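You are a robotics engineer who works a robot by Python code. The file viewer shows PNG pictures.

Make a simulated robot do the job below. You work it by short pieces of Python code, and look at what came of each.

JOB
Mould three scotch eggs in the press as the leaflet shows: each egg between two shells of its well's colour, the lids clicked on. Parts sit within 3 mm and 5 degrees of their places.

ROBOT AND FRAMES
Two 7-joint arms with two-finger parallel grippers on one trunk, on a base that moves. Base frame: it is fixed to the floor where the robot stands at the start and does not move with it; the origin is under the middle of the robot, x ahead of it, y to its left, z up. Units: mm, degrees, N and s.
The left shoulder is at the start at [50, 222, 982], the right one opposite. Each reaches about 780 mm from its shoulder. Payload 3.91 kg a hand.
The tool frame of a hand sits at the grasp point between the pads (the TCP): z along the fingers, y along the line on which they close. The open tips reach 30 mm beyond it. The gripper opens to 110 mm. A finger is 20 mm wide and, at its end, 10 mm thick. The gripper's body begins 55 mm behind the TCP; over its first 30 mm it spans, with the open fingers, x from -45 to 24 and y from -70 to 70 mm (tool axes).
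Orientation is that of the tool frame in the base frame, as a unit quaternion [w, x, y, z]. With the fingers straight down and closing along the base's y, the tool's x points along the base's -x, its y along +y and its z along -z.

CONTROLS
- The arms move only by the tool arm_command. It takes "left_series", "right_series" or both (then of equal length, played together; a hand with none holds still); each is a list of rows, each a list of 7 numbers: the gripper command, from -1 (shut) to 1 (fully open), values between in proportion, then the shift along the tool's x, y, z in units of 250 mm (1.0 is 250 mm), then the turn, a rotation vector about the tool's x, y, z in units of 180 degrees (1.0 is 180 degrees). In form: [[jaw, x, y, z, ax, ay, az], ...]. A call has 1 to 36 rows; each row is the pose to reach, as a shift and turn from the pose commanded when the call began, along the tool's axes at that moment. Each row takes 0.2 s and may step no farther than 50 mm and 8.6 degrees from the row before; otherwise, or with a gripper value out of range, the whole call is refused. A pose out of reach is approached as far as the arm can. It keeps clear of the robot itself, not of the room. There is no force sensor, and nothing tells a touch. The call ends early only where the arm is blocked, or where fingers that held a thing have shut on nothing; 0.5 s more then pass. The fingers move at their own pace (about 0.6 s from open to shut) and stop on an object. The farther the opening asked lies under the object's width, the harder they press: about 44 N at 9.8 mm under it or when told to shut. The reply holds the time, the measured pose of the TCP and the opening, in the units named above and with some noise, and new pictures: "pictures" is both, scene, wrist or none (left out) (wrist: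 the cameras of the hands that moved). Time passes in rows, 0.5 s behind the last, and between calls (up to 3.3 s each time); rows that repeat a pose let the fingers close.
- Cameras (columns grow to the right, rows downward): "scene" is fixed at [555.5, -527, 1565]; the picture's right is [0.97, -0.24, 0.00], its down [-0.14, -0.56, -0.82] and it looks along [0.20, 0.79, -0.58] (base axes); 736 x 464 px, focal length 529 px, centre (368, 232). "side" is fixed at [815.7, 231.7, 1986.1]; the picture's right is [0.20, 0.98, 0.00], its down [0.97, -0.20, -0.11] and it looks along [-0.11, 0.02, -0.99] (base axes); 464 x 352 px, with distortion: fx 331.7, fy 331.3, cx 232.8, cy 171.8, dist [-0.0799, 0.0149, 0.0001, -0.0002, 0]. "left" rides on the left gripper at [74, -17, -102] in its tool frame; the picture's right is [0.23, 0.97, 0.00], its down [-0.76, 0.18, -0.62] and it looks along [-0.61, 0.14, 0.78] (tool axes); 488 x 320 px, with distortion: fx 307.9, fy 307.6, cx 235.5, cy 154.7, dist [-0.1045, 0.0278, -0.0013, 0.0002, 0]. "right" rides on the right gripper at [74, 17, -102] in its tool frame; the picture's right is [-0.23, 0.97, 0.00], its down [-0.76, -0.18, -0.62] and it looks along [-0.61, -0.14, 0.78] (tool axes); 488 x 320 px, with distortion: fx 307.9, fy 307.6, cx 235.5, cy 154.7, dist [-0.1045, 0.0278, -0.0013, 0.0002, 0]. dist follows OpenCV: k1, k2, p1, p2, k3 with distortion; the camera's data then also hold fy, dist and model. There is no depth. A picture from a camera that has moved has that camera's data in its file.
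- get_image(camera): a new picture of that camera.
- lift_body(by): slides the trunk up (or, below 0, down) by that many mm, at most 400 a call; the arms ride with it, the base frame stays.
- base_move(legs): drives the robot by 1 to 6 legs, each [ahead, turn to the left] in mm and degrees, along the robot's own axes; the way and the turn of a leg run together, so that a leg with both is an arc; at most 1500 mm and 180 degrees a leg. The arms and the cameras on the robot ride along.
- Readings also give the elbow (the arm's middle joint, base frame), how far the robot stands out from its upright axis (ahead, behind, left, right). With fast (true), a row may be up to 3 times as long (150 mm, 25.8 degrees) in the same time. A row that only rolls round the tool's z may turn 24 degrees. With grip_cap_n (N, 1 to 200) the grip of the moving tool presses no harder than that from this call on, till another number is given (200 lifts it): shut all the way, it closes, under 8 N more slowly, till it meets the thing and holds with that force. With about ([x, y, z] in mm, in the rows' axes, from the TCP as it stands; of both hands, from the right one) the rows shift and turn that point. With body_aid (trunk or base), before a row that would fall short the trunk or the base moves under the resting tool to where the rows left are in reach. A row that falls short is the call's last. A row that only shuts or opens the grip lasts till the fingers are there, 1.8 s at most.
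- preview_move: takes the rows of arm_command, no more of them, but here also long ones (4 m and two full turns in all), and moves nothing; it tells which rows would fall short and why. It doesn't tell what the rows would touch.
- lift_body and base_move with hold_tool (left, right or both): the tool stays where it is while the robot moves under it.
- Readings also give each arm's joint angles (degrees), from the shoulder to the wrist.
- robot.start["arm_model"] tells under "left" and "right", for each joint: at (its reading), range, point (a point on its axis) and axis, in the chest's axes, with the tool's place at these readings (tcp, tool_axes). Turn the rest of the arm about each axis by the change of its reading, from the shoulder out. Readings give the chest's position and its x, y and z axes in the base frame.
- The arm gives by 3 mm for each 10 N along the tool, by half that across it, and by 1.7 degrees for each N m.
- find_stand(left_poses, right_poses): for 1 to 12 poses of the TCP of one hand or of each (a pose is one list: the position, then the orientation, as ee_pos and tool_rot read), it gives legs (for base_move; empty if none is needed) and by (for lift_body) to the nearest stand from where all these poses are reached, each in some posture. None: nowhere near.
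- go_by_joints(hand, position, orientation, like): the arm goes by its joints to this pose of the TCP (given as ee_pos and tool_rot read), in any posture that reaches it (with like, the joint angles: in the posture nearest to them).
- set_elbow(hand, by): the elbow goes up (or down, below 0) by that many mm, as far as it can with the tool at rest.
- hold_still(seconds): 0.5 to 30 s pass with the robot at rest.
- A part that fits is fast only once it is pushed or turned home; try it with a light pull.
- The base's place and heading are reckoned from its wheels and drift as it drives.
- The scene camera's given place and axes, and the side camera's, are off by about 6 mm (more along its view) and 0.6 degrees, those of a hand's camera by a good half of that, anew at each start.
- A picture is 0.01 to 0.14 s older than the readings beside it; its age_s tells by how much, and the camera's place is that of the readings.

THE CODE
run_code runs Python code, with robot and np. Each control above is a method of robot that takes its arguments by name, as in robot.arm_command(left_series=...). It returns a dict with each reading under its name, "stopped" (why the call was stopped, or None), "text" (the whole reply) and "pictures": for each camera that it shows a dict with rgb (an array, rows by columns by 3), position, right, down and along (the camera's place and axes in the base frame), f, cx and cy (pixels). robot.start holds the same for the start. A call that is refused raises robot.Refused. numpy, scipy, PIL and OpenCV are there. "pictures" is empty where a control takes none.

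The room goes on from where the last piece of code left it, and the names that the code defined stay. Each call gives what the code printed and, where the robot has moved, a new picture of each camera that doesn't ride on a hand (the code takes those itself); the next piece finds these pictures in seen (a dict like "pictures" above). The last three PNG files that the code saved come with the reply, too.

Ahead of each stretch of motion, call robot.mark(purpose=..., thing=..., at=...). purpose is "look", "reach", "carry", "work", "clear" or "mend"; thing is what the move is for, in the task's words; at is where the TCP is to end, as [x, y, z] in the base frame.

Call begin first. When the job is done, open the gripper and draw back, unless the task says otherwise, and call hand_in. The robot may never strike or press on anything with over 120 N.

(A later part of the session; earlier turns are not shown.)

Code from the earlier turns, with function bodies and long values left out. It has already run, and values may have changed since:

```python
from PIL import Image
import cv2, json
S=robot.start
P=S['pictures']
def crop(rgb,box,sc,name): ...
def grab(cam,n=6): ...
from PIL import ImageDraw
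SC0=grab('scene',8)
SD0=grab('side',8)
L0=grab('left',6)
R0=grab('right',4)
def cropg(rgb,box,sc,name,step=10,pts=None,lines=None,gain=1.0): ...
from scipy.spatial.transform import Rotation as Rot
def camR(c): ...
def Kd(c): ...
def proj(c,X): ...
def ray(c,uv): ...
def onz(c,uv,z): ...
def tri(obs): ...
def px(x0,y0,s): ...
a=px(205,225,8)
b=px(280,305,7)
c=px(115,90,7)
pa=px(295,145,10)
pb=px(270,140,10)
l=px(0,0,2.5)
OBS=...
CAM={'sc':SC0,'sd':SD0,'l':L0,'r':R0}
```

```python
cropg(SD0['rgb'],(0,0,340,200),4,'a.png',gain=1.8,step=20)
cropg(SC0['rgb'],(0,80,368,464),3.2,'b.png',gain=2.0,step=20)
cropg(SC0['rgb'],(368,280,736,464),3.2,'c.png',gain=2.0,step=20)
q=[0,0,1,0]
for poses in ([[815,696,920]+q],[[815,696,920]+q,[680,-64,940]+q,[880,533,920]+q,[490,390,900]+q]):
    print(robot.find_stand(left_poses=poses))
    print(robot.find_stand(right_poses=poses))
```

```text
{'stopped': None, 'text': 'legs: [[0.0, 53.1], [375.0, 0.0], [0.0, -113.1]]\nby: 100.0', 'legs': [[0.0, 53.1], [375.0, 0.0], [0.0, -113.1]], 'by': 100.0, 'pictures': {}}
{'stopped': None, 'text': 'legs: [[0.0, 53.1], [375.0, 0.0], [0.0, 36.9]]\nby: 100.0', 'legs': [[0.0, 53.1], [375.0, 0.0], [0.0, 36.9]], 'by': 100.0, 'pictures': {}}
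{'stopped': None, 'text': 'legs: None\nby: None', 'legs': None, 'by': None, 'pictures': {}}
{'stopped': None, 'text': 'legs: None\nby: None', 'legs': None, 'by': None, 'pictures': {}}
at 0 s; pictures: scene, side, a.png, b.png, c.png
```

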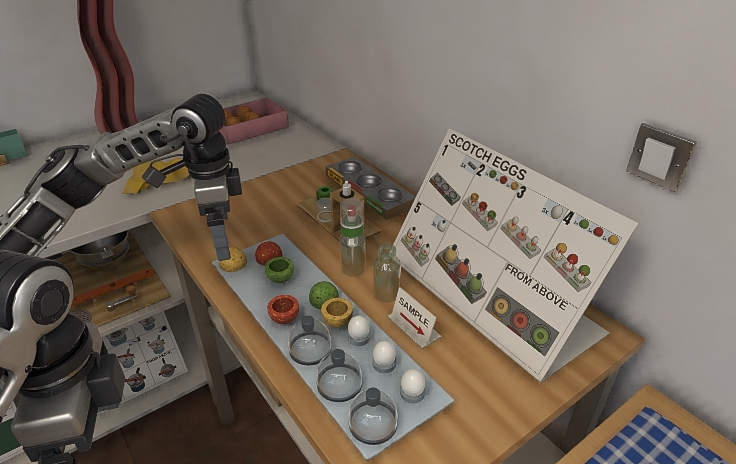

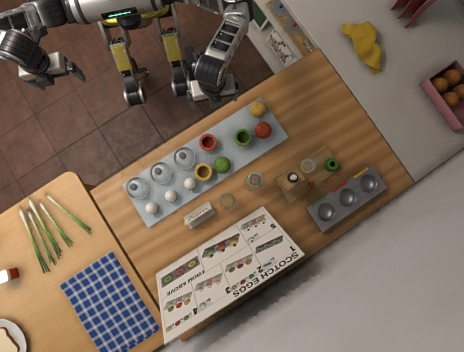

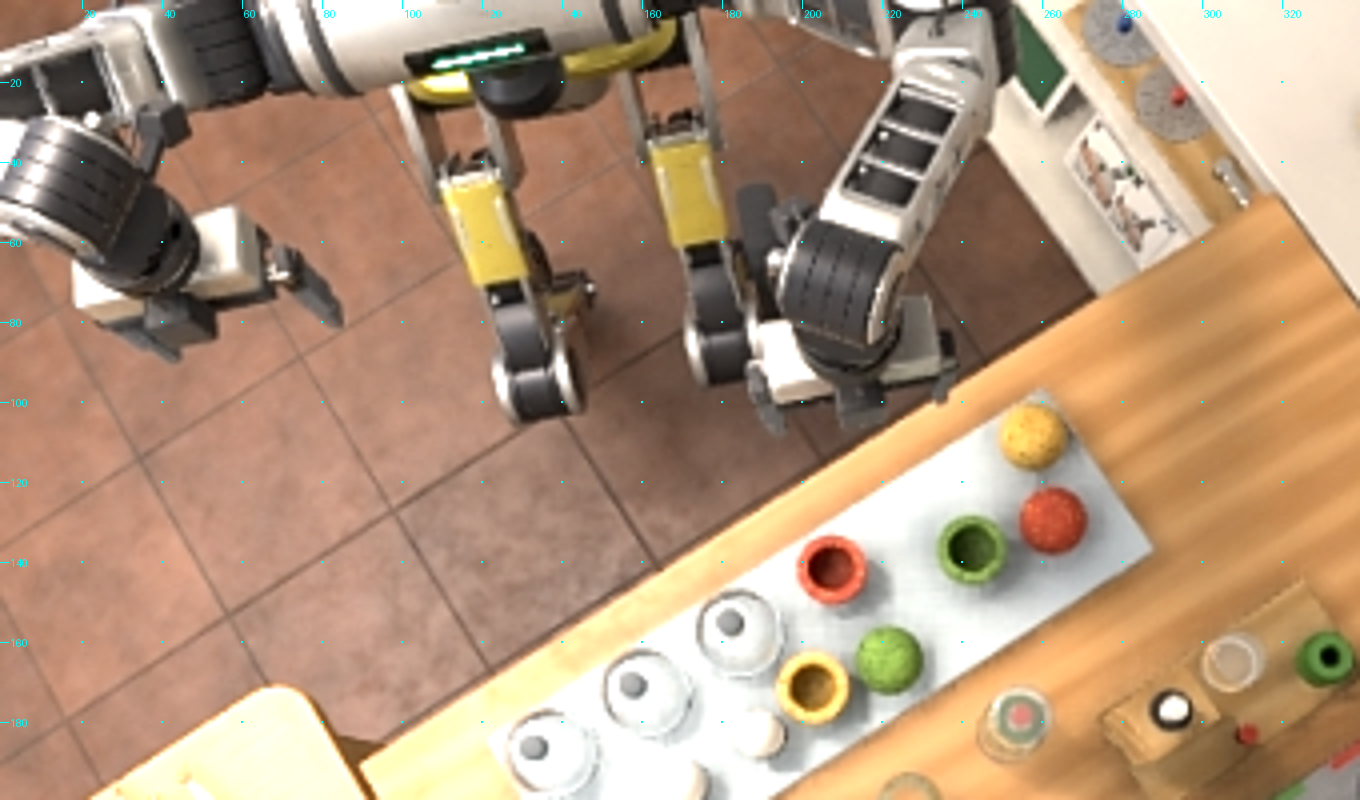

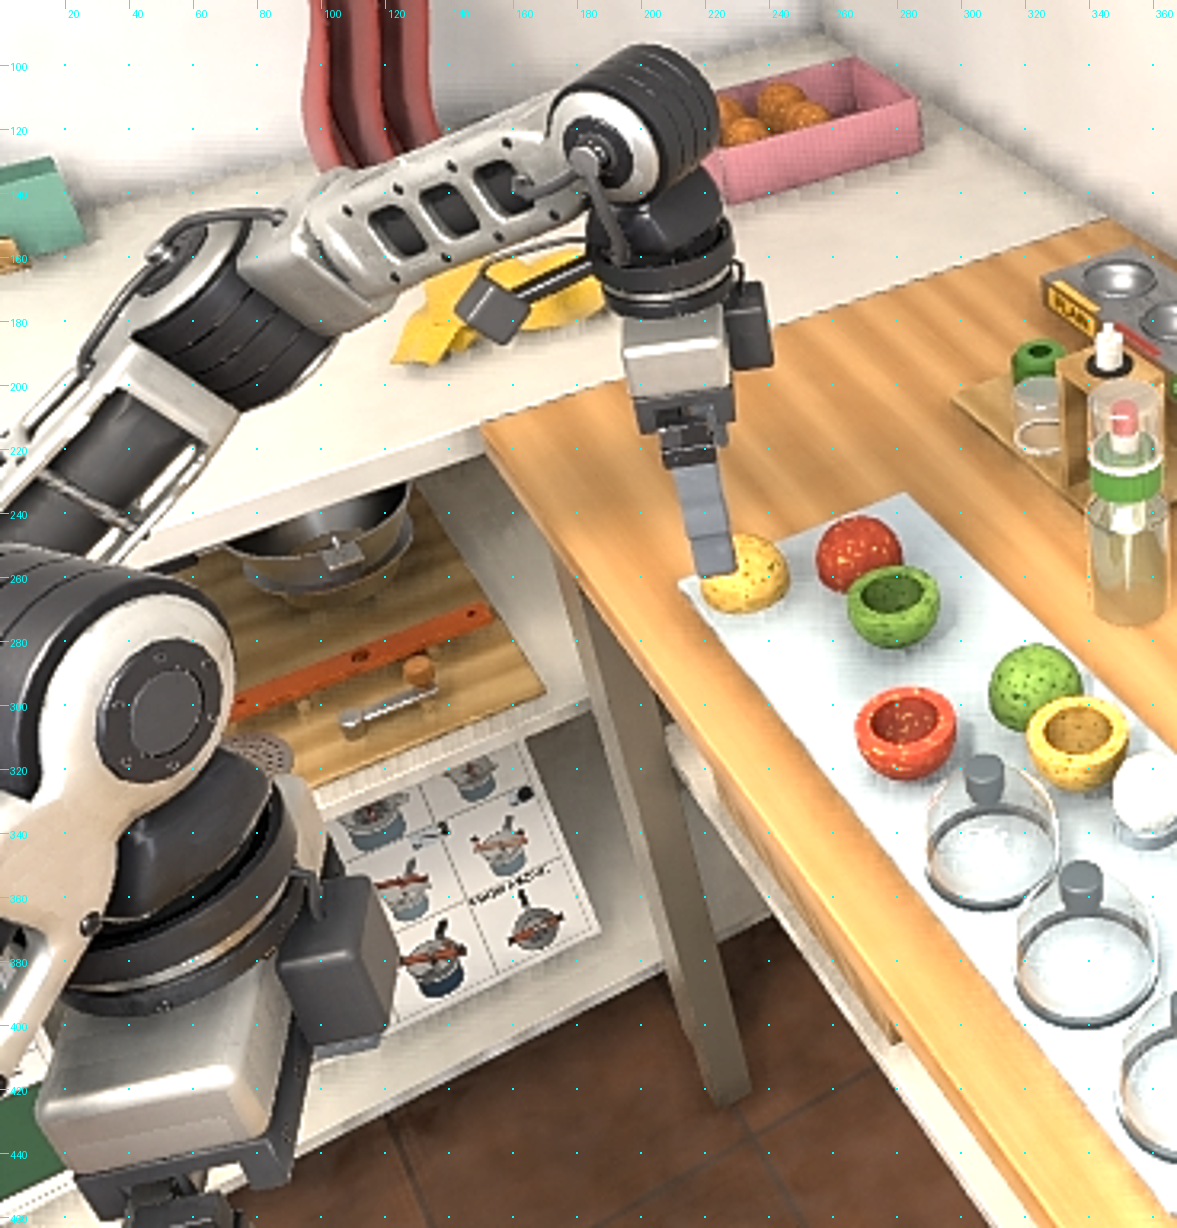

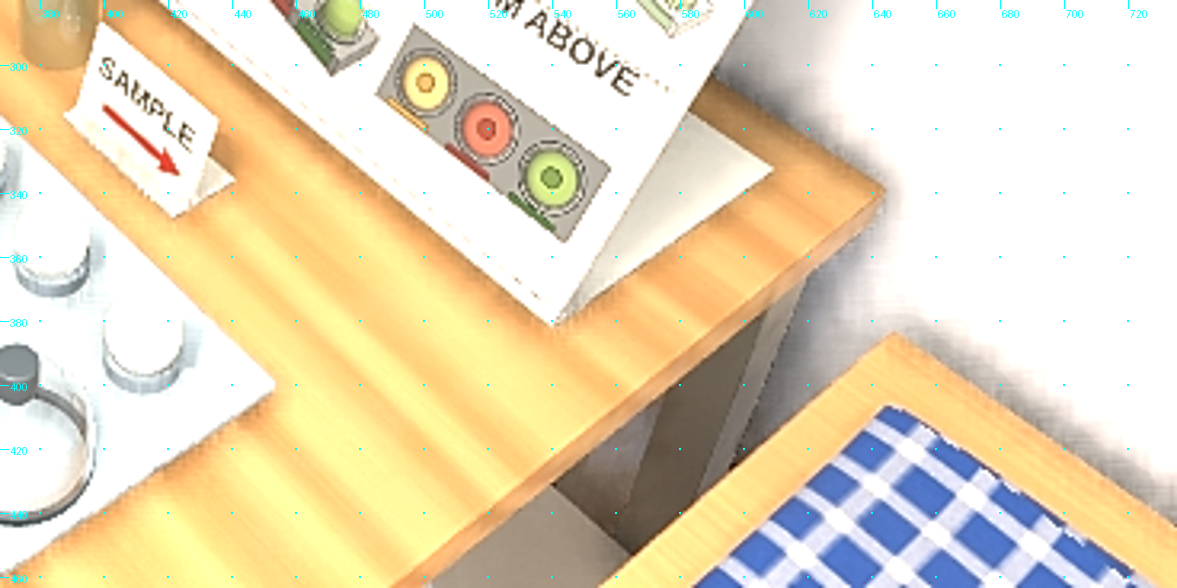

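```python
th=np.arctan2(815.09-606.57,468.12+55.78); print(np.degrees(th))
N=np.array([np.cos(th),np.sin(th),0]);U=np.array([-np.sin(th),np.cos(th),0]);Z=np.array([0,0,1.])
nu=lambda X:np.stack([np.asarray(X)@N,np.asarray(X)@U,np.asarray(X)@Z],-1)
for k,o in OBS.items():
    if 'sc' in o: print(k,nu(tri([(CAM[n],np.array(uv)) for n,uv in o.items() if n in('sc','sd')])[0]))
s4=px(0,0,4); s3=px(0,80,3.2)
print('table corner',nu(tri([(SD0,np.array(s4(1275,195))),(SC0,np.array(s3(482,427)))])[0]))
print('table corner r',nu(onz(SD0,s4(360,765),870)), nu(tri([(SD0,np.array(s4(360,765))),(R0,np.array(l(612,487)))])[0]))
print('side table',nu(tri([(SD0,np.array(s4(280,688))),(R0,np.array(l(445,328)))])[0]))
print('counter edge',nu(onz(SD0,s4(1130,0),865)))
for z in (250,350,450): print('knee',z,onz(SD0,s4(545,420),z),onz(SD0,s4(730,385),z))
for z in (650,750,850,1000): print('hip',z,onz(SD0,s4(525,118),z),onz(SD0,s4(440,105),z),onz(SD0,s4(670,45),z))
print('foot',onz(SD0,s4(585,310),0),onz(SD0,s4(755,190),0))
print('leg foot',nu(onz(SC0,s3(720,1108),0)),nu(onz(R0,l(630,90),0)))
for z in (300,350,400,450,500,550,600):
    print('shelf',z,nu(onz(SC0,s3(900,1080),z)),nu(onz(R0,l(900,135),z)))
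```

```text
21.70329197028848
mat_nl [563.86 209.54 866.08]
mat_fl [736.68 210.62 866.83]
mat_fr [ 736.68 -353.25  876.41]
mat_nr [ 567.05 -355.79  877.79]
Rlo [607.89 -34.54 903.37]
Glo [657.17  73.44 901.67]
Ylo [683.02 -99.91 904.77]
k1 [ 608.3  -127.68  941.8 ]
k2 [ 608.87 -219.15  942.96]
k3 [ 608.7  -311.19  946.04]
e1 [ 691.32 -156.68  897.43]
e2 [ 690.81 -231.48  899.5 ]
e3 [ 690.59 -306.03  901.36]
wY [1015.04  345.51  890.11]
wR [1014.16  257.96  889.68]
wG [1014.47  170.39  890.92]
p_nl [965.51 392.44 887.97]
p_fl [1061.63  393.17  887.86]
p_nr [966.27 120.41 891.51]
p_fr [1059.84  123.31  890.32]
pump [ 857.18  122.08 1003.5 ]
bottle [ 799.87   20.21 1018.56]
gcap [893.92 276.82 895.75]
leafTL [1036.03    9.26 1120.54]
leafTR [1028.3  -409.09 1125.07]
leafBR [ 876.8  -409.29  875.38]
table corner [522.31 495.29 851.7 ]
table corner r [ 525.42 -463.19  870.  ] [ 526.69 -454.08  864.08]
side table [ 401.8  -508.24  783.11]
counter edge [297.04 486.58 865.  ]
knee 250 [ 156.72 -175.4   250.  ] [159.59  81.23 250.  ]
knee 350 [ 194.67 -151.95  350.  ] [197.39  89.9  350.  ]
knee 450 [ 232.63 -128.5   450.  ] [235.18  98.57 450.  ]
hip 650 [-35.88 -51.73 650.  ] [ -72.18 -142.04  650.  ] [-88.3  118.21 650.  ]
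hip 750 [ 27.86 -30.52 750.  ] [  -5.73 -114.07  750.  ] [-20.64 126.7  750.  ]
hip 850 [ 91.6  -9.3 850. ] [ 60.72 -86.1  850.  ] [ 47.02 135.2  850.  ]
hip 1000 [ 187.2    22.52 1000.  ] [ 160.4   -44.14 1000.  ] [ 148.51  147.94 1000.  ]
foot [-103.43 -143.9     0.  ] [-247.43  154.92    0.  ]
leg foot [556.55 461.04   0.  ] [ 561.16 -408.57    0.  ]
shelf 300 [648.94 174.58 300.  ] [ 708.96 -121.99  300.  ]
shelf 350 [635.99 140.21 350.  ] [ 682.18 -128.76  350.  ]
shelf 400 [623.04 105.83 400.  ] [ 655.41 -135.52  400.  ]
shelf 450 [610.08  71.46 450.  ] [ 628.64 -142.28  450.  ]
shelf 500 [597.13  37.09 500.  ] [ 601.86 -149.05  500.  ]
shelf 550 [584.18   2.71 550.  ] [ 575.09 -155.81  550.  ]
shelf 600 [571.23 -31.66 600.  ] [ 548.32 -162.57  600.  ]
at 0 s; pictures: none, as the robot has not moved
```

```python
AM=S['arm_model']
def fk(q,side='left'):
    m=AM[side]; R=np.eye(3); t=np.zeros(3); pts=[]
    for i in range(7):
        p=np.array(m['point'][i]); ax=np.array(m['axis'][i]); ax=ax/np.linalg.norm(ax)
        pts.append(R@p+t)
        Ri=Rot.from_rotvec(ax*np.radians(q[i]-m['at'][i])).as_matrix()
        t=t+R@(p-Ri@p); R=R@Ri
    return R@np.array(m['tcp'])+t, R@np.array(m['tool_axes']).T, np.array(pts)
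print(fk([0]*7))
R_DOWN=np.diag([-1.,1,-1])
def toolR(yaw,tilt=0):
    # yaw: heading of -tool x (deg, base); tilt>0: fingers point forward along that heading
    return Rot.from_euler('z',yaw,degrees=True).as_matrix()@Rot.from_euler('y',-tilt,degrees=True).as_matrix()@R_DOWN
def quat(R): x,y,z,w=Rot.from_matrix(R).as_quat(); return [w,x,y,z]
def q2R(q): return Rot.from_quat([q[1],q[2],q[3],q[0]]).as_matrix()
print(toolR(0,20))
import time
t0=time.time()
for ang in (-30,0,30,60):
  for d in (110,140,170,200,520,550,570):
    p=[52+d*np.cos(np.radians(ang)),223+d*np.sin(np.radians(ang)),(897 if d<300 else 925)-220]
    r=robot.find_stand(left_poses=[list(p)+quat(toolR(ang))])
    print(ang,d,r['legs'],r['by'])
print(time.time()-t0)
```

```text
(array([  49.84,  222.35, -775.55]), array([[-1.,  0.,  0.],
       [ 0.,  1.,  0.],
       [-0.,  0., -1.]]), array([[  50.  ,  157.8 ,    0.  ],
       [  50.  ,  222.2 ,    0.  ],
       [  49.97,  222.22,  -89.28],
       [  69.98,  222.26, -297.6 ],
       [  49.88,  222.28, -389.78],
       [  49.9 ,  222.32, -585.55],
       [  49.87,  222.36, -640.55]]))
[[-0.94  0.    0.34]
 [ 0.    1.    0.  ]
 [-0.34  0.   -0.94]]
-30 110 [[0.0, -45.0], [-106.1, 0.0], [0.0, 45.0]] 0.0
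-30 140 [[-75.0, 0.0]] 0.0
-30 170 [[-75.0, 0.0]] 0.0
-30 200 [] 0.0
-30 520 [[75.0, 0.0]] 0.0
-30 550 [[0.0, -45.0], [106.1, 0.0], [0.0, 45.0]] 0.0
-30 570 [[150.0, 0.0]] 0.0
0 110 [[-75.0, 0.0]] 0.0
0 140 [] 100.0
0 170 [] 100.0
0 200 [] 0.0
0 520 [[75.0, 0.0]] 0.0
0 550 [[150.0, 0.0]] 0.0
0 570 [[150.0, 0.0]] 0.0
30 110 [] 100.0
30 140 [] 100.0
30 170 [] 100.0
30 200 [] 0.0
30 520 [[75.0, 0.0]] 0.0
30 550 [[0.0, 45.0], [106.1, 0.0], [0.0, -45.0]] 0.0
30 570 [[150.0, 0.0]] 0.0
60 110 [] 100.0
60 140 [] 100.0
60 170 [] 100.0
60 200 [] 0.0
60 520 [[0.0, -90.0], [-75.0, 0.0], [0.0, 90.0]] 0.0
60 550 [[0.0, 45.0], [106.1, 0.0], [0.0, -45.0]] 0.0
60 570 [[0.0, -90.0], [-150.0, 0.0], [0.0, 90.0]] 0.0
5.132530450820923
at 0 s; pictures: scene, side
```

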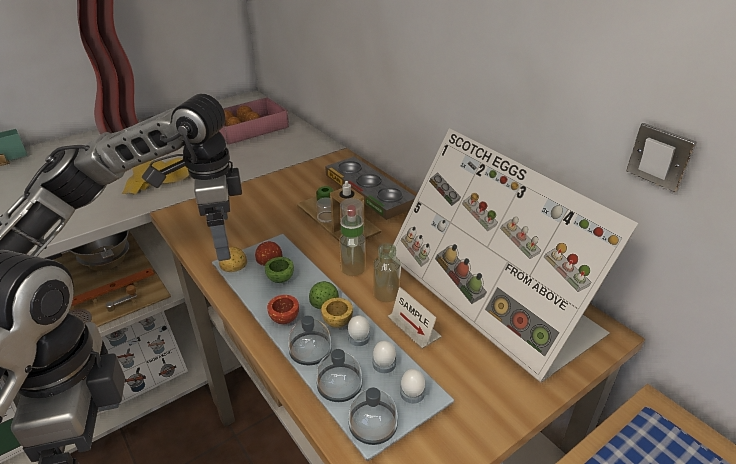

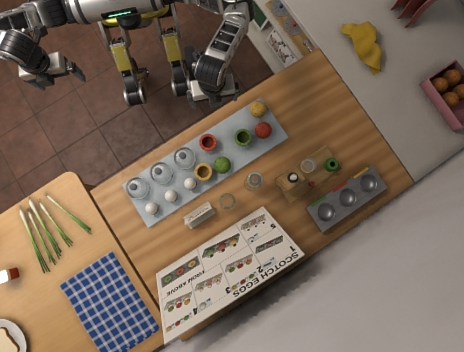

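```python
def rel_row(p0,R0_,p,R,jaw):
    return [float(jaw)]+list(R0_.T@(np.asarray(p)-p0)/250)+list(Rot.from_matrix(R0_.T@R).as_rotvec()/np.pi)
p0=np.array(S['left_ee_pos']);Rl0=q2R(S['left_tool_rot'])
for ang,d,tl in ((30,480,0),(30,520,0),(30,550,0),(30,570,0),(30,600,0),(0,140,0)):
    p=[52+d*np.cos(np.radians(ang)),223+d*np.sin(np.radians(ang)),(897 if d<300 else 925)-220]
    r=robot.preview_move(left_series=[rel_row(p0,Rl0,[400,300,850],toolR(0),1),rel_row(p0,Rl0,p,toolR(ang,tl),1)])
    print(ang,d,r['text'])
print(r.keys())
```

```text
30 480 every row is in reach
30 520 every row is in reach
30 550 every row is in reach
30 570 every row is in reach
30 600 left hand would fall short: row 2 (row 2: joint 7 at its end (1 is at the shoulder); short by 27.0 mm and 3.0 degrees; no clear posture reaches the last pose from here; it does with the base 100.0 mm ahead and 0.0 to the left; it does with the tool turned by [15.0, -26.0, 0.0] degrees about the base axes; with body_aid the robot looks for a place from which the rows are in reach)
0 140 left hand would fall short: row 2 (row 2: joint 4 at its end (1 is at the shoulder); short by 90.0 mm and 0.0 degrees; the last pose is in reach with the trunk moved by 100.0 mm; with body_aid the robot looks for a place from which the rows are in reach)
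dict_keys(['stopped', 'text', 'left hand would fall short', 'pictures'])
at 0 s; pictures: scene, side
```

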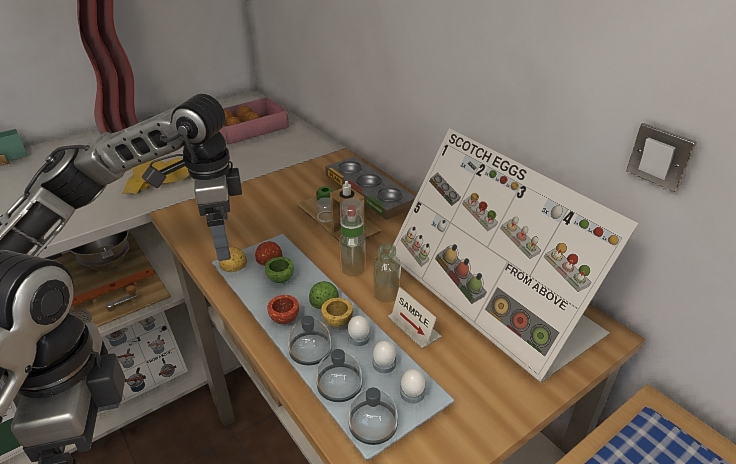

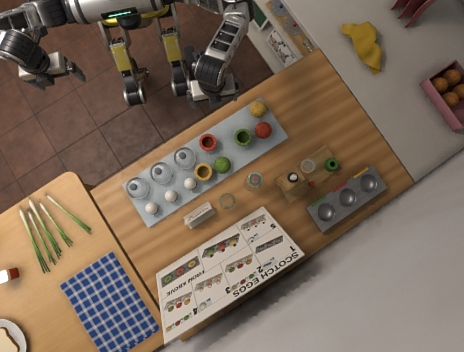

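```python
for k,uv in (('Yup',c(1002,134)),('Rup',c(1037,281)),('Gup',c(751,526))): print(k,nu(onz(SD0,uv,872)))
print('stand plate',[nu(onz(SD0,pb(*p),972)) for p in ((55,395),(265,268),(350,385),(150,515))])
print(nu(tri([(SC0,np.array(pa(352,480))),(SD0,np.array(pb(265,268)))])[0]))
def to_robot(pn,yaw,tilt,Sh,phi,lift):
    f=np.array([np.cos(np.radians(phi)),np.sin(np.radians(phi))]);l_=np.array([-f[1],f[0]])
    d=np.array(pn[:2])-Sh
    return np.array([52+d@f,222.6+d@l_,pn[2]-lift]),toolR(yaw-phi,tilt)
pr0=np.array(S['right_ee_pos']);Rr0=q2R(S['right_tool_rot'])
def test(seq,Sh=(450,235),phi=-38,lift=240):
    rows=[rel_row(p0,Rl0,*to_robot(p,y,t,np.array(Sh),phi,lift),0.3) for p,y,t in seq]
    rr=[rel_row(pr0,Rr0,[230,-420,880],toolR(-30),1)]*len(rows)
    return robot.preview_move(left_series=rows,right_series=rr)['text']
W={'Y':((1015,346),30),'R':((1015,258),22),'G':((1015,170),15)}
for nm,pp,yw,tl,w,zp,zw in (('Glo',(657,73),45,12,'G',925,925),('Rlo',(608,-35),10,12,'R',925,925),('Ylo',(683,-100),55,12,'Y',925,925),
   ('e3',(691,-306),-55,18,'Y',930,930),('e1',(691,-157),-45,12,'G',930,930),('Yup',(590,175),80,12,'Y',900,930),('Rup',(657,140),20,12,'R',900,930),('Gup',(690,-35),0,12,'G',900,930),
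   ('l3',(609,-311),-55,12,'Y',960,985),('l1',(609,-128),-20,12,'G',960,985)):
    seq=[(pp+(1060,),yw,tl),(pp+(zp,),yw,tl),(pp+(1020,),yw,tl),((780,150,1110),(yw+W[w][1])/2,tl),(W[w][0]+(1080,),W[w][1],tl),(W[w][0]+(zw,),W[w][1],tl)]
    print(nm,test(seq))
```

```text
Yup [599.7  174.93 872.  ]
Rup [671.24 148.01 872.  ]
Gup [696.88 -35.53 872.  ]
stand plate [array([836.61,  72.85, 972.  ]), array([839.38, 149.44, 972.  ]), array([883.83, 151.05, 972.  ]), array([883.25,  76.75, 972.  ])]
[835.07 153.79 967.25]
Glo right hand would fall short: row 1, 2, 3, 4, 5, 6 (row 1: joint 1, 6 at its end (1 is at the shoulder); short by 96.0 mm and 8.0 degrees; another posture of the arm reaches the last pose; with body_aid the robot looks for a place from which the rows are in reach)
Rlo right hand would fall short: row 1, 2, 3, 4, 5, 6 (row 1: joint 6 at its end (1 is at the shoulder); short by 99.0 mm and 8.0 degrees; another posture of the arm reaches the last pose; with body_aid the robot looks for a place from which the rows are in reach)
Ylo right hand would fall short: row 1, 2, 3, 4, 5, 6 (row 1: joint 6 at its end (1 is at the shoulder); short by 98.0 mm and 7.0 degrees; another posture of the arm reaches the last pose; with body_aid the robot looks for a place from which the rows are in reach)
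e3 right hand would fall short: row 1, 2, 3, 4, 5, 6 (row 1: joint 6 at its end (1 is at the shoulder); short by 100.0 mm and 8.0 degrees; another posture of the arm reaches the last pose; with body_aid the robot looks for a place from which the rows are in reach)
e1 right hand would fall short: row 1, 2, 3, 4, 5, 6 (row 1: joint 6 at its end (1 is at the shoulder); short by 99.0 mm and 8.0 degrees; another posture of the arm reaches the last pose; with body_aid the robot looks for a place from which the rows are in reach)
Yup left hand would fall short: row 1, 2, 3, 4 (row 1: joint 4 at its end (1 is at the shoulder); short by 64.0 mm and 19.0 degrees; another posture of the arm reaches the last pose; with body_aid the robot looks for a place from which the rows are in reach)
right hand would fall short: row 1, 2, 3, 4, 5, 6 (row 1: joint 1, 6 at its end (1 is at the shoulder); short by 97.0 mm and 7.0 degrees; another posture of the arm reaches the last pose; with body_aid the robot looks for a place from which the rows are in reach)
Rup left hand would fall short: row 1, 2, 3 (row 1: joint 4 at its end (1 is at the shoulder); short by 18.0 mm and 3.0 degrees; another posture of the arm reaches the last pose; with body_aid the robot looks for a place from which the rows are in reach)
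right hand would fall short: row 1, 2, 3, 4, 5, 6 (row 1: joint 6 at its end (1 is at the shoulder); short by 99.0 mm and 8.0 degrees; another posture of the arm reaches the last pose; with body_aid the robot looks for a place from which the rows are in reach)
Gup right hand would fall short: row 1, 2, 3, 4, 5, 6 (row 1: joint 6 at its end (1 is at the shoulder); short by 99.0 mm and 8.0 degrees; another posture of the arm reaches the last pose; with body_aid the robot looks for a place from which the rows are in reach)
l3 right hand would fall short: row 1, 2, 3, 4, 5, 6 (row 1: joint 6 at its end (1 is at the shoulder); short by 100.0 mm and 8.0 degrees; another posture of the arm reaches the last pose; with body_aid the robot looks for a place from which the rows are in reach)
l1 right hand would fall short: row 1, 2, 3, 4, 5, 6 (row 1: joint 6 at its end (1 is at the shoulder); short by 99.0 mm and 8.0 degrees; another posture of the arm reaches the last pose; with body_aid the robot looks for a place from which the rows are in reach)
at 0 s; pictures: scene, side
```

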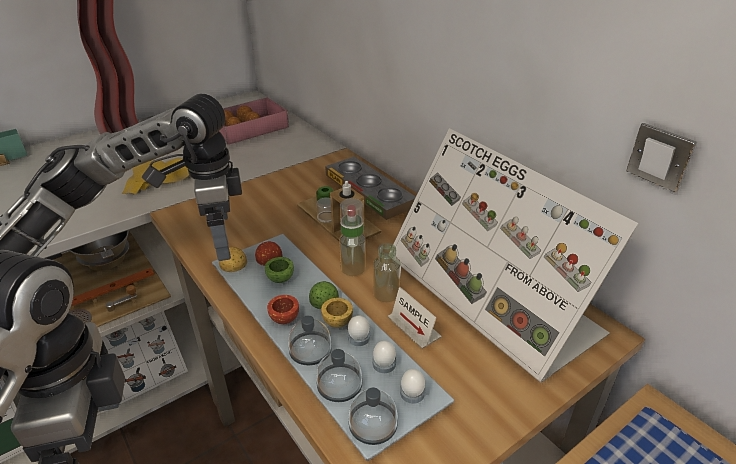

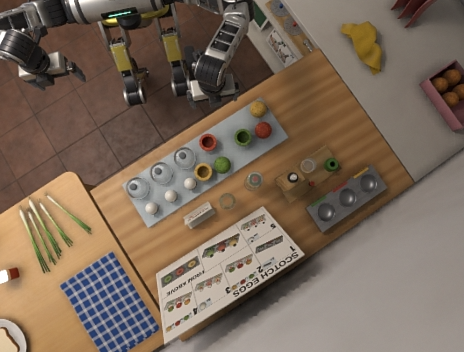

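```python
for pr,yw,tl in (([300,-420,950],0,0),([280,-430,900],-30,0),([300,-400,850],-20,0),([250,-470,950],-30,0),([300,-450,1050],-30,0)):
    print(pr,robot.preview_move(right_series=[rel_row(pr0,Rr0,pr,toolR(yw,tl),1)])['text'])
def test(seq,Sh=(450,235),phi=-38,lift=245):
    rows=[rel_row(p0,Rl0,*to_robot(p,y,t,np.array(Sh),phi,lift),0.3) for p,y,t in seq]
    rr=[rel_row(pr0,Rr0,[300,-450,1050],toolR(-30),1)]*len(rows)
    return robot.preview_move(left_series=rows,right_series=rr).get('left hand would fall short')
for Sh in ((450,235),(435,235),(420,240)):
  for nm,pp,yw,tl,w,zp,zw in (('Yup',(595,175),70,12,'Y',895,930),('Yup',(595,175),100,15,'Y',895,930),('Rup',(665,148),50,12,'R',895,930)):
    seq=[((780,250,1040),yw,tl),((pp[0]+30,pp[1]+10,zp+55),yw,tl),(pp+(zp+25,),yw,tl),(pp+(zp,),yw,tl),((pp[0]+30,pp[1]+10,zp+55),yw,tl),((780,250,1040),(yw+W[w][1])/2,tl),(W[w][0]+(1040,),W[w][1],tl),(W[w][0]+(zw,),W[w][1],tl)]
    print(Sh,nm,yw,test(seq,Sh))
```

```text
[300, -420, 950] right hand would fall short: row 1 (row 1: joint 1, 6 at its end (1 is at the shoulder); short by 20.0 mm and 0.0 degrees; another posture of the arm reaches the last pose; with body_aid the robot looks for a place from which the rows are in reach)
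[280, -430, 900] every row is in reach
[300, -400, 850] every row is in reach
[250, -470, 950] right hand would fall short: row 1 (row 1: joint 1, 6 at its end (1 is at the shoulder); short by 129.0 mm and 11.0 degrees; another posture of the arm reaches the last pose; with body_aid the robot looks for a place from which the rows are in reach)
[300, -450, 1050] right hand would fall short: row 1 (row 1: joint 1, 6 at its end (1 is at the shoulder); short by 86.0 mm and 8.0 degrees; another posture of the arm reaches the last pose; with body_aid the robot looks for a place from which the rows are in reach)
(450, 235) Yup 70 row 2, 3, 4, 5 (row 2: joint 4 at its end (1 is at the shoulder); short by 37.0 mm and 0.0 degrees; another posture of the arm reaches the last pose; with body_aid the robot looks for a place from which the rows are in reach)
(450, 235) Yup 100 None
(450, 235) Rup 50 None
(435, 235) Yup 70 row 2, 3 (row 2: joint 4 at its end (1 is at the shoulder); short by 8.0 mm and 0.0 degrees; another posture of the arm reaches the last pose; with body_aid the robot looks for a place from which the rows are in reach)
(435, 235) Yup 100 None
(435, 235) Rup 50 None
(420, 240) Yup 70 None
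(420, 240) Yup 100 None
(420, 240) Rup 50 None
at 0 s; pictures: scene, side
```

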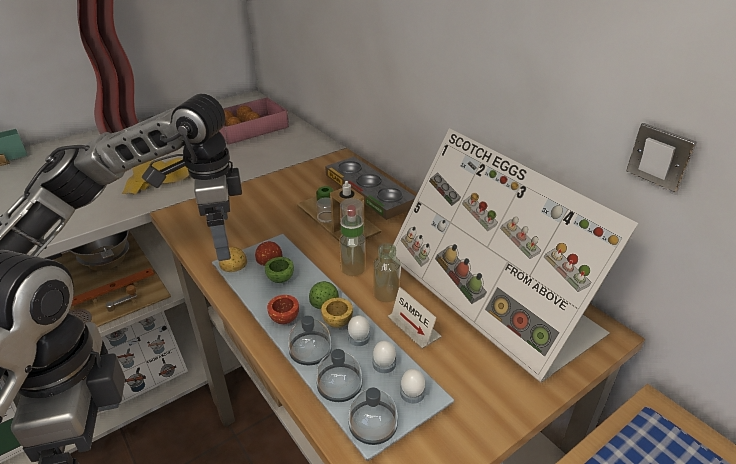

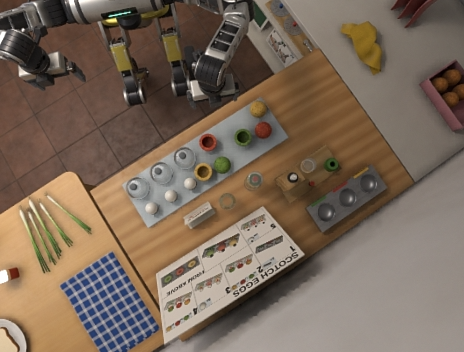

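```python
def show(r): print({k:v for k,v in r.items() if k not in('pictures','text')})
robot.mark(purpose="reach",thing="lower shells on the mat, within reach of the press",at=[758,282,1315])
r=robot.lift_body(by=245); show(r)
L1=grab('left',4); print(L1['position'],L1['along'],L1['right'])
r=robot.base_move(legs=[[0,40.2],[278,0],[0,-56.5]]); show(r)
L2=grab('left',4); print(L2['position'],L2['along'],L2['right'])
R2=grab('right',4); print(R2['position'],R2['along'],R2['right'])
crop(L2['rgb'],(0,0,488,320),2.5,'a.png')
crop(R2['rgb'],(0,0,488,320),2.5,'b.png')
```

```text
{'stopped': None, 'time': 3.4, 'left_ee_pos': [494.0, 252.1, 1314.2], 'left_tool_rot': [0.001, -0.001, 1.0, 0.001], 'left_opening': 110.0, 'left_joint angles': [125.2, 33.2, -96.6, 61.4, -69.5, 115.0, -148.9], 'left_elbow': [260.6, 369.6, 1377.5], 'right_ee_pos': [367.2, -165.0, 1359.7], 'right_tool_rot': [0.0, 0.0, 1.0, 0.0], 'right_opening': 109.6, 'right_joint angles': [137.8, 35.0, -93.7, 86.1, -50.3, 114.9, -121.2], 'right_elbow': [222.9, -373.9, 1416.9], 'trunk travel left (down, up)': [-469.0, 13.0], 'robot x, y, heading': [2.2, 0.7, 0.0], 'stands out': [541.0, 293.0, 432.0, 441.0], 'chest position': [-0.1, 0.7, 1226.8], 'chest axes': [[1.0, 0.0, 0.0002], [0.0, 1.0, 0.0], [-0.0002, 0.0, 1.0]]}
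[ 420.6  235.2 1415.5] [ 0.61  0.14 -0.78] [-0.23  0.97 -0.  ]
{'stopped': None, 'time': 10.1, 'left_ee_pos': [764.6, 262.9, 1315.3], 'left_tool_rot': [0.001, 0.156, 0.988, 0.0], 'left_opening': 110.0, 'left_joint angles': [125.2, 33.0, -96.4, 61.1, -69.6, 115.2, -149.0], 'left_elbow': [584.6, 446.4, 1374.1], 'right_ee_pos': [515.2, -94.3, 1359.9], 'right_tool_rot': [0.0, 0.156, 0.988, 0.0], 'right_opening': 109.6, 'right_joint angles': [137.8, 34.8, -93.5, 85.7, -50.3, 115.2, -121.2], 'right_elbow': [312.7, -250.0, 1416.0], 'trunk travel left (down, up)': [-469.0, 13.0], 'robot x, y, heading': [218.4, 178.1, -18.0], 'stands out': [541.0, 293.0, 431.0, 440.0], 'chest position': [217.7, 178.2, 1227.0], 'chest axes': [[0.9507, -0.31, 0.0], [0.31, 0.9507, 0.0002], [-0.0001, -0.0001, 1.0]]}
[ 690.4  269.2 1416. ] [ 0.62 -0.05 -0.78] [0.09 1.   0.  ]
[ 450.   -53.3 1462.7] [ 0.53 -0.32 -0.78] [ 0.52  0.86 -0.  ]
at 10 s; pictures: scene, side, a.png, b.png
```

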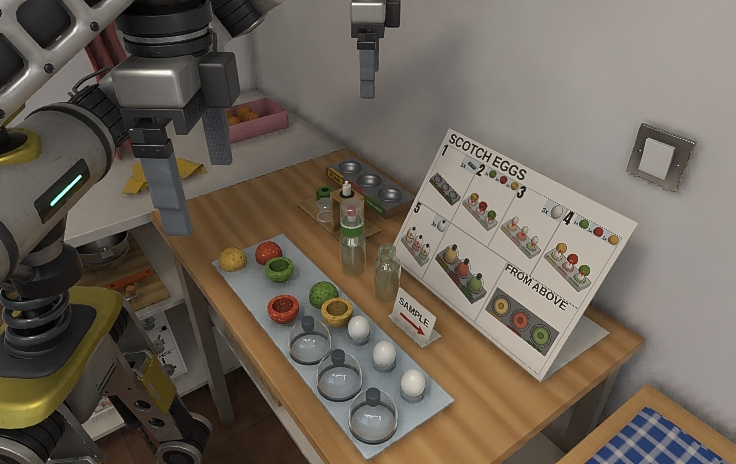

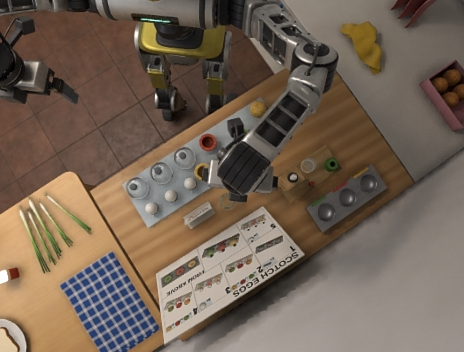

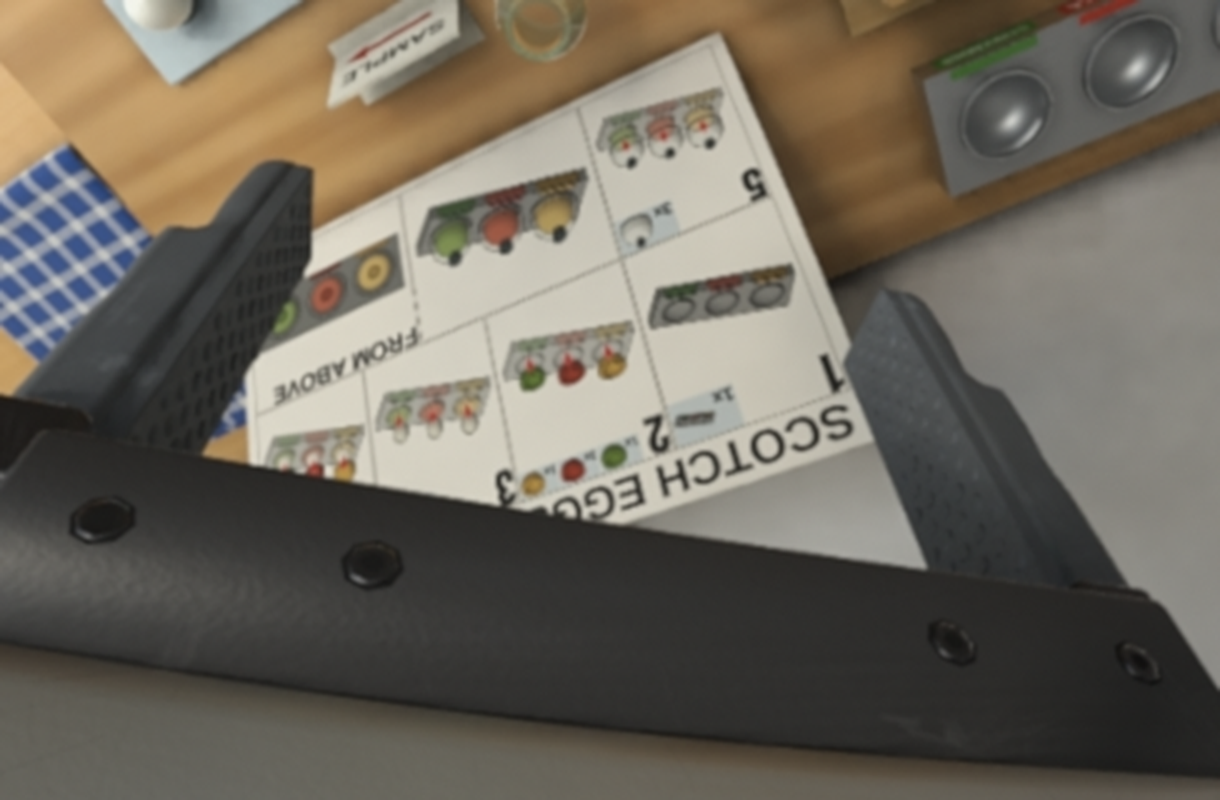

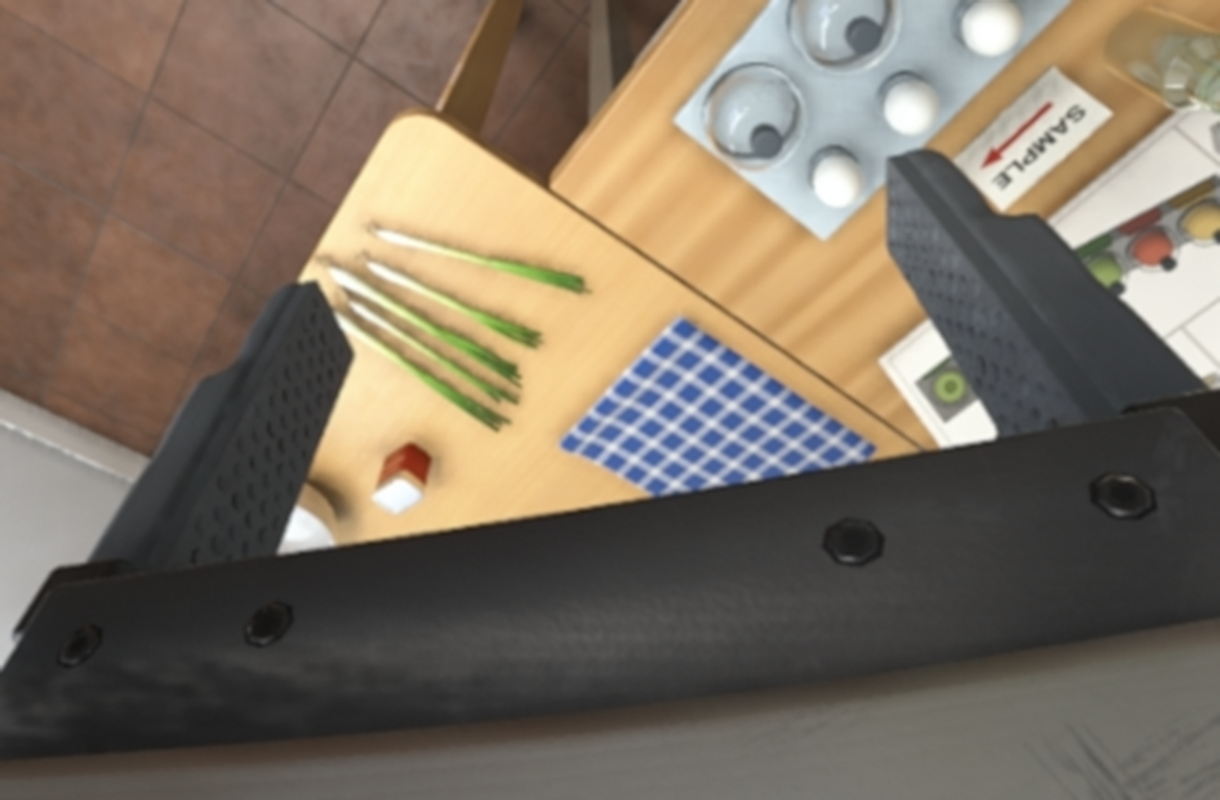

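```python
LAST=r
SC1=grab('scene',8); SD1=grab('side',8)
crop(L1['rgb'],(0,0,488,320),2.5,'a.png')
def fingpts(op,zs=(30,-20)):
    return [np.array([[10,s*op/2,zs[1]],[10,s*op/2,zs[0]],[-10,s*op/2,zs[0]],[-10,s*op/2,zs[1]]],float) for s in(-1,1)]
Rt=q2R(r['left_tool_rot']); 
print(Rt.T@(L2['position']-np.array(r['left_ee_pos'])), camR(L2)@Rt)
np.set_printoptions(precision=4)
print(camR(L2)@Rt); print(camR(L0)@Rl0); print(camR(R0)@Rr0)
np.set_printoptions(precision=2)
HC=dict(L0); HC.update(position=np.array([74,-17,-102.]),right=np.array([.2272,.9739,0]),down=np.array([-.7614,.1776,-.6234]),along=np.array([-.6071,.1416,.7819]))
ln=[proj(HC,f) for f in fingpts(110)]
i1=cropg(L2['rgb'],(50,50,150,190),6,None,lines=ln,gain=1.8); i2=cropg(L2['rgb'],(325,100,425,240),6,None,lines=ln,gain=1.8)
def cat(ims,name):
    w=sum(i.width for i in ims);h=max(i.height for i in ims);o=Image.new('RGB',(w,h));x=0
    for i in ims:o.paste(i,(x,0));x+=i.width
    o.save(name)
cat([i1,i2],'b.png')
ln=[proj(SC1,f@Rt.T+np.array(r['left_ee_pos'])) for f in fingpts(110)]+[proj(SC1,f@q2R(r['right_tool_rot']).T+np.array(r['right_ee_pos'])) for f in fingpts(110)]
cat([cropg(SC1['rgb'],(340,0,410,110),7,None,lines=ln,gain=1.5),cropg(SC1['rgb'],(130,100,250,245),6,None,lines=ln,gain=1.5)],'c.png')
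```

```text
[  72.33  -16.84 -100.85] [[ 0.23  0.97 -0.  ]
 [-0.76  0.18 -0.62]
 [-0.61  0.14  0.78]]
[[ 0.2251  0.9743 -0.0007]
 [-0.762   0.1756 -0.6233]
 [-0.6072  0.1408  0.782 ]]
[[ 0.2272  0.9738  0.0008]
 [-0.7608  0.178  -0.624 ]
 [-0.6078  0.1412  0.7814]]
[[-0.2272  0.9739 -0.0001]
 [-0.7614 -0.1777 -0.6234]
 [-0.6071 -0.1416  0.7819]]
at 10 s; pictures: a.png, b.png, c.png
```

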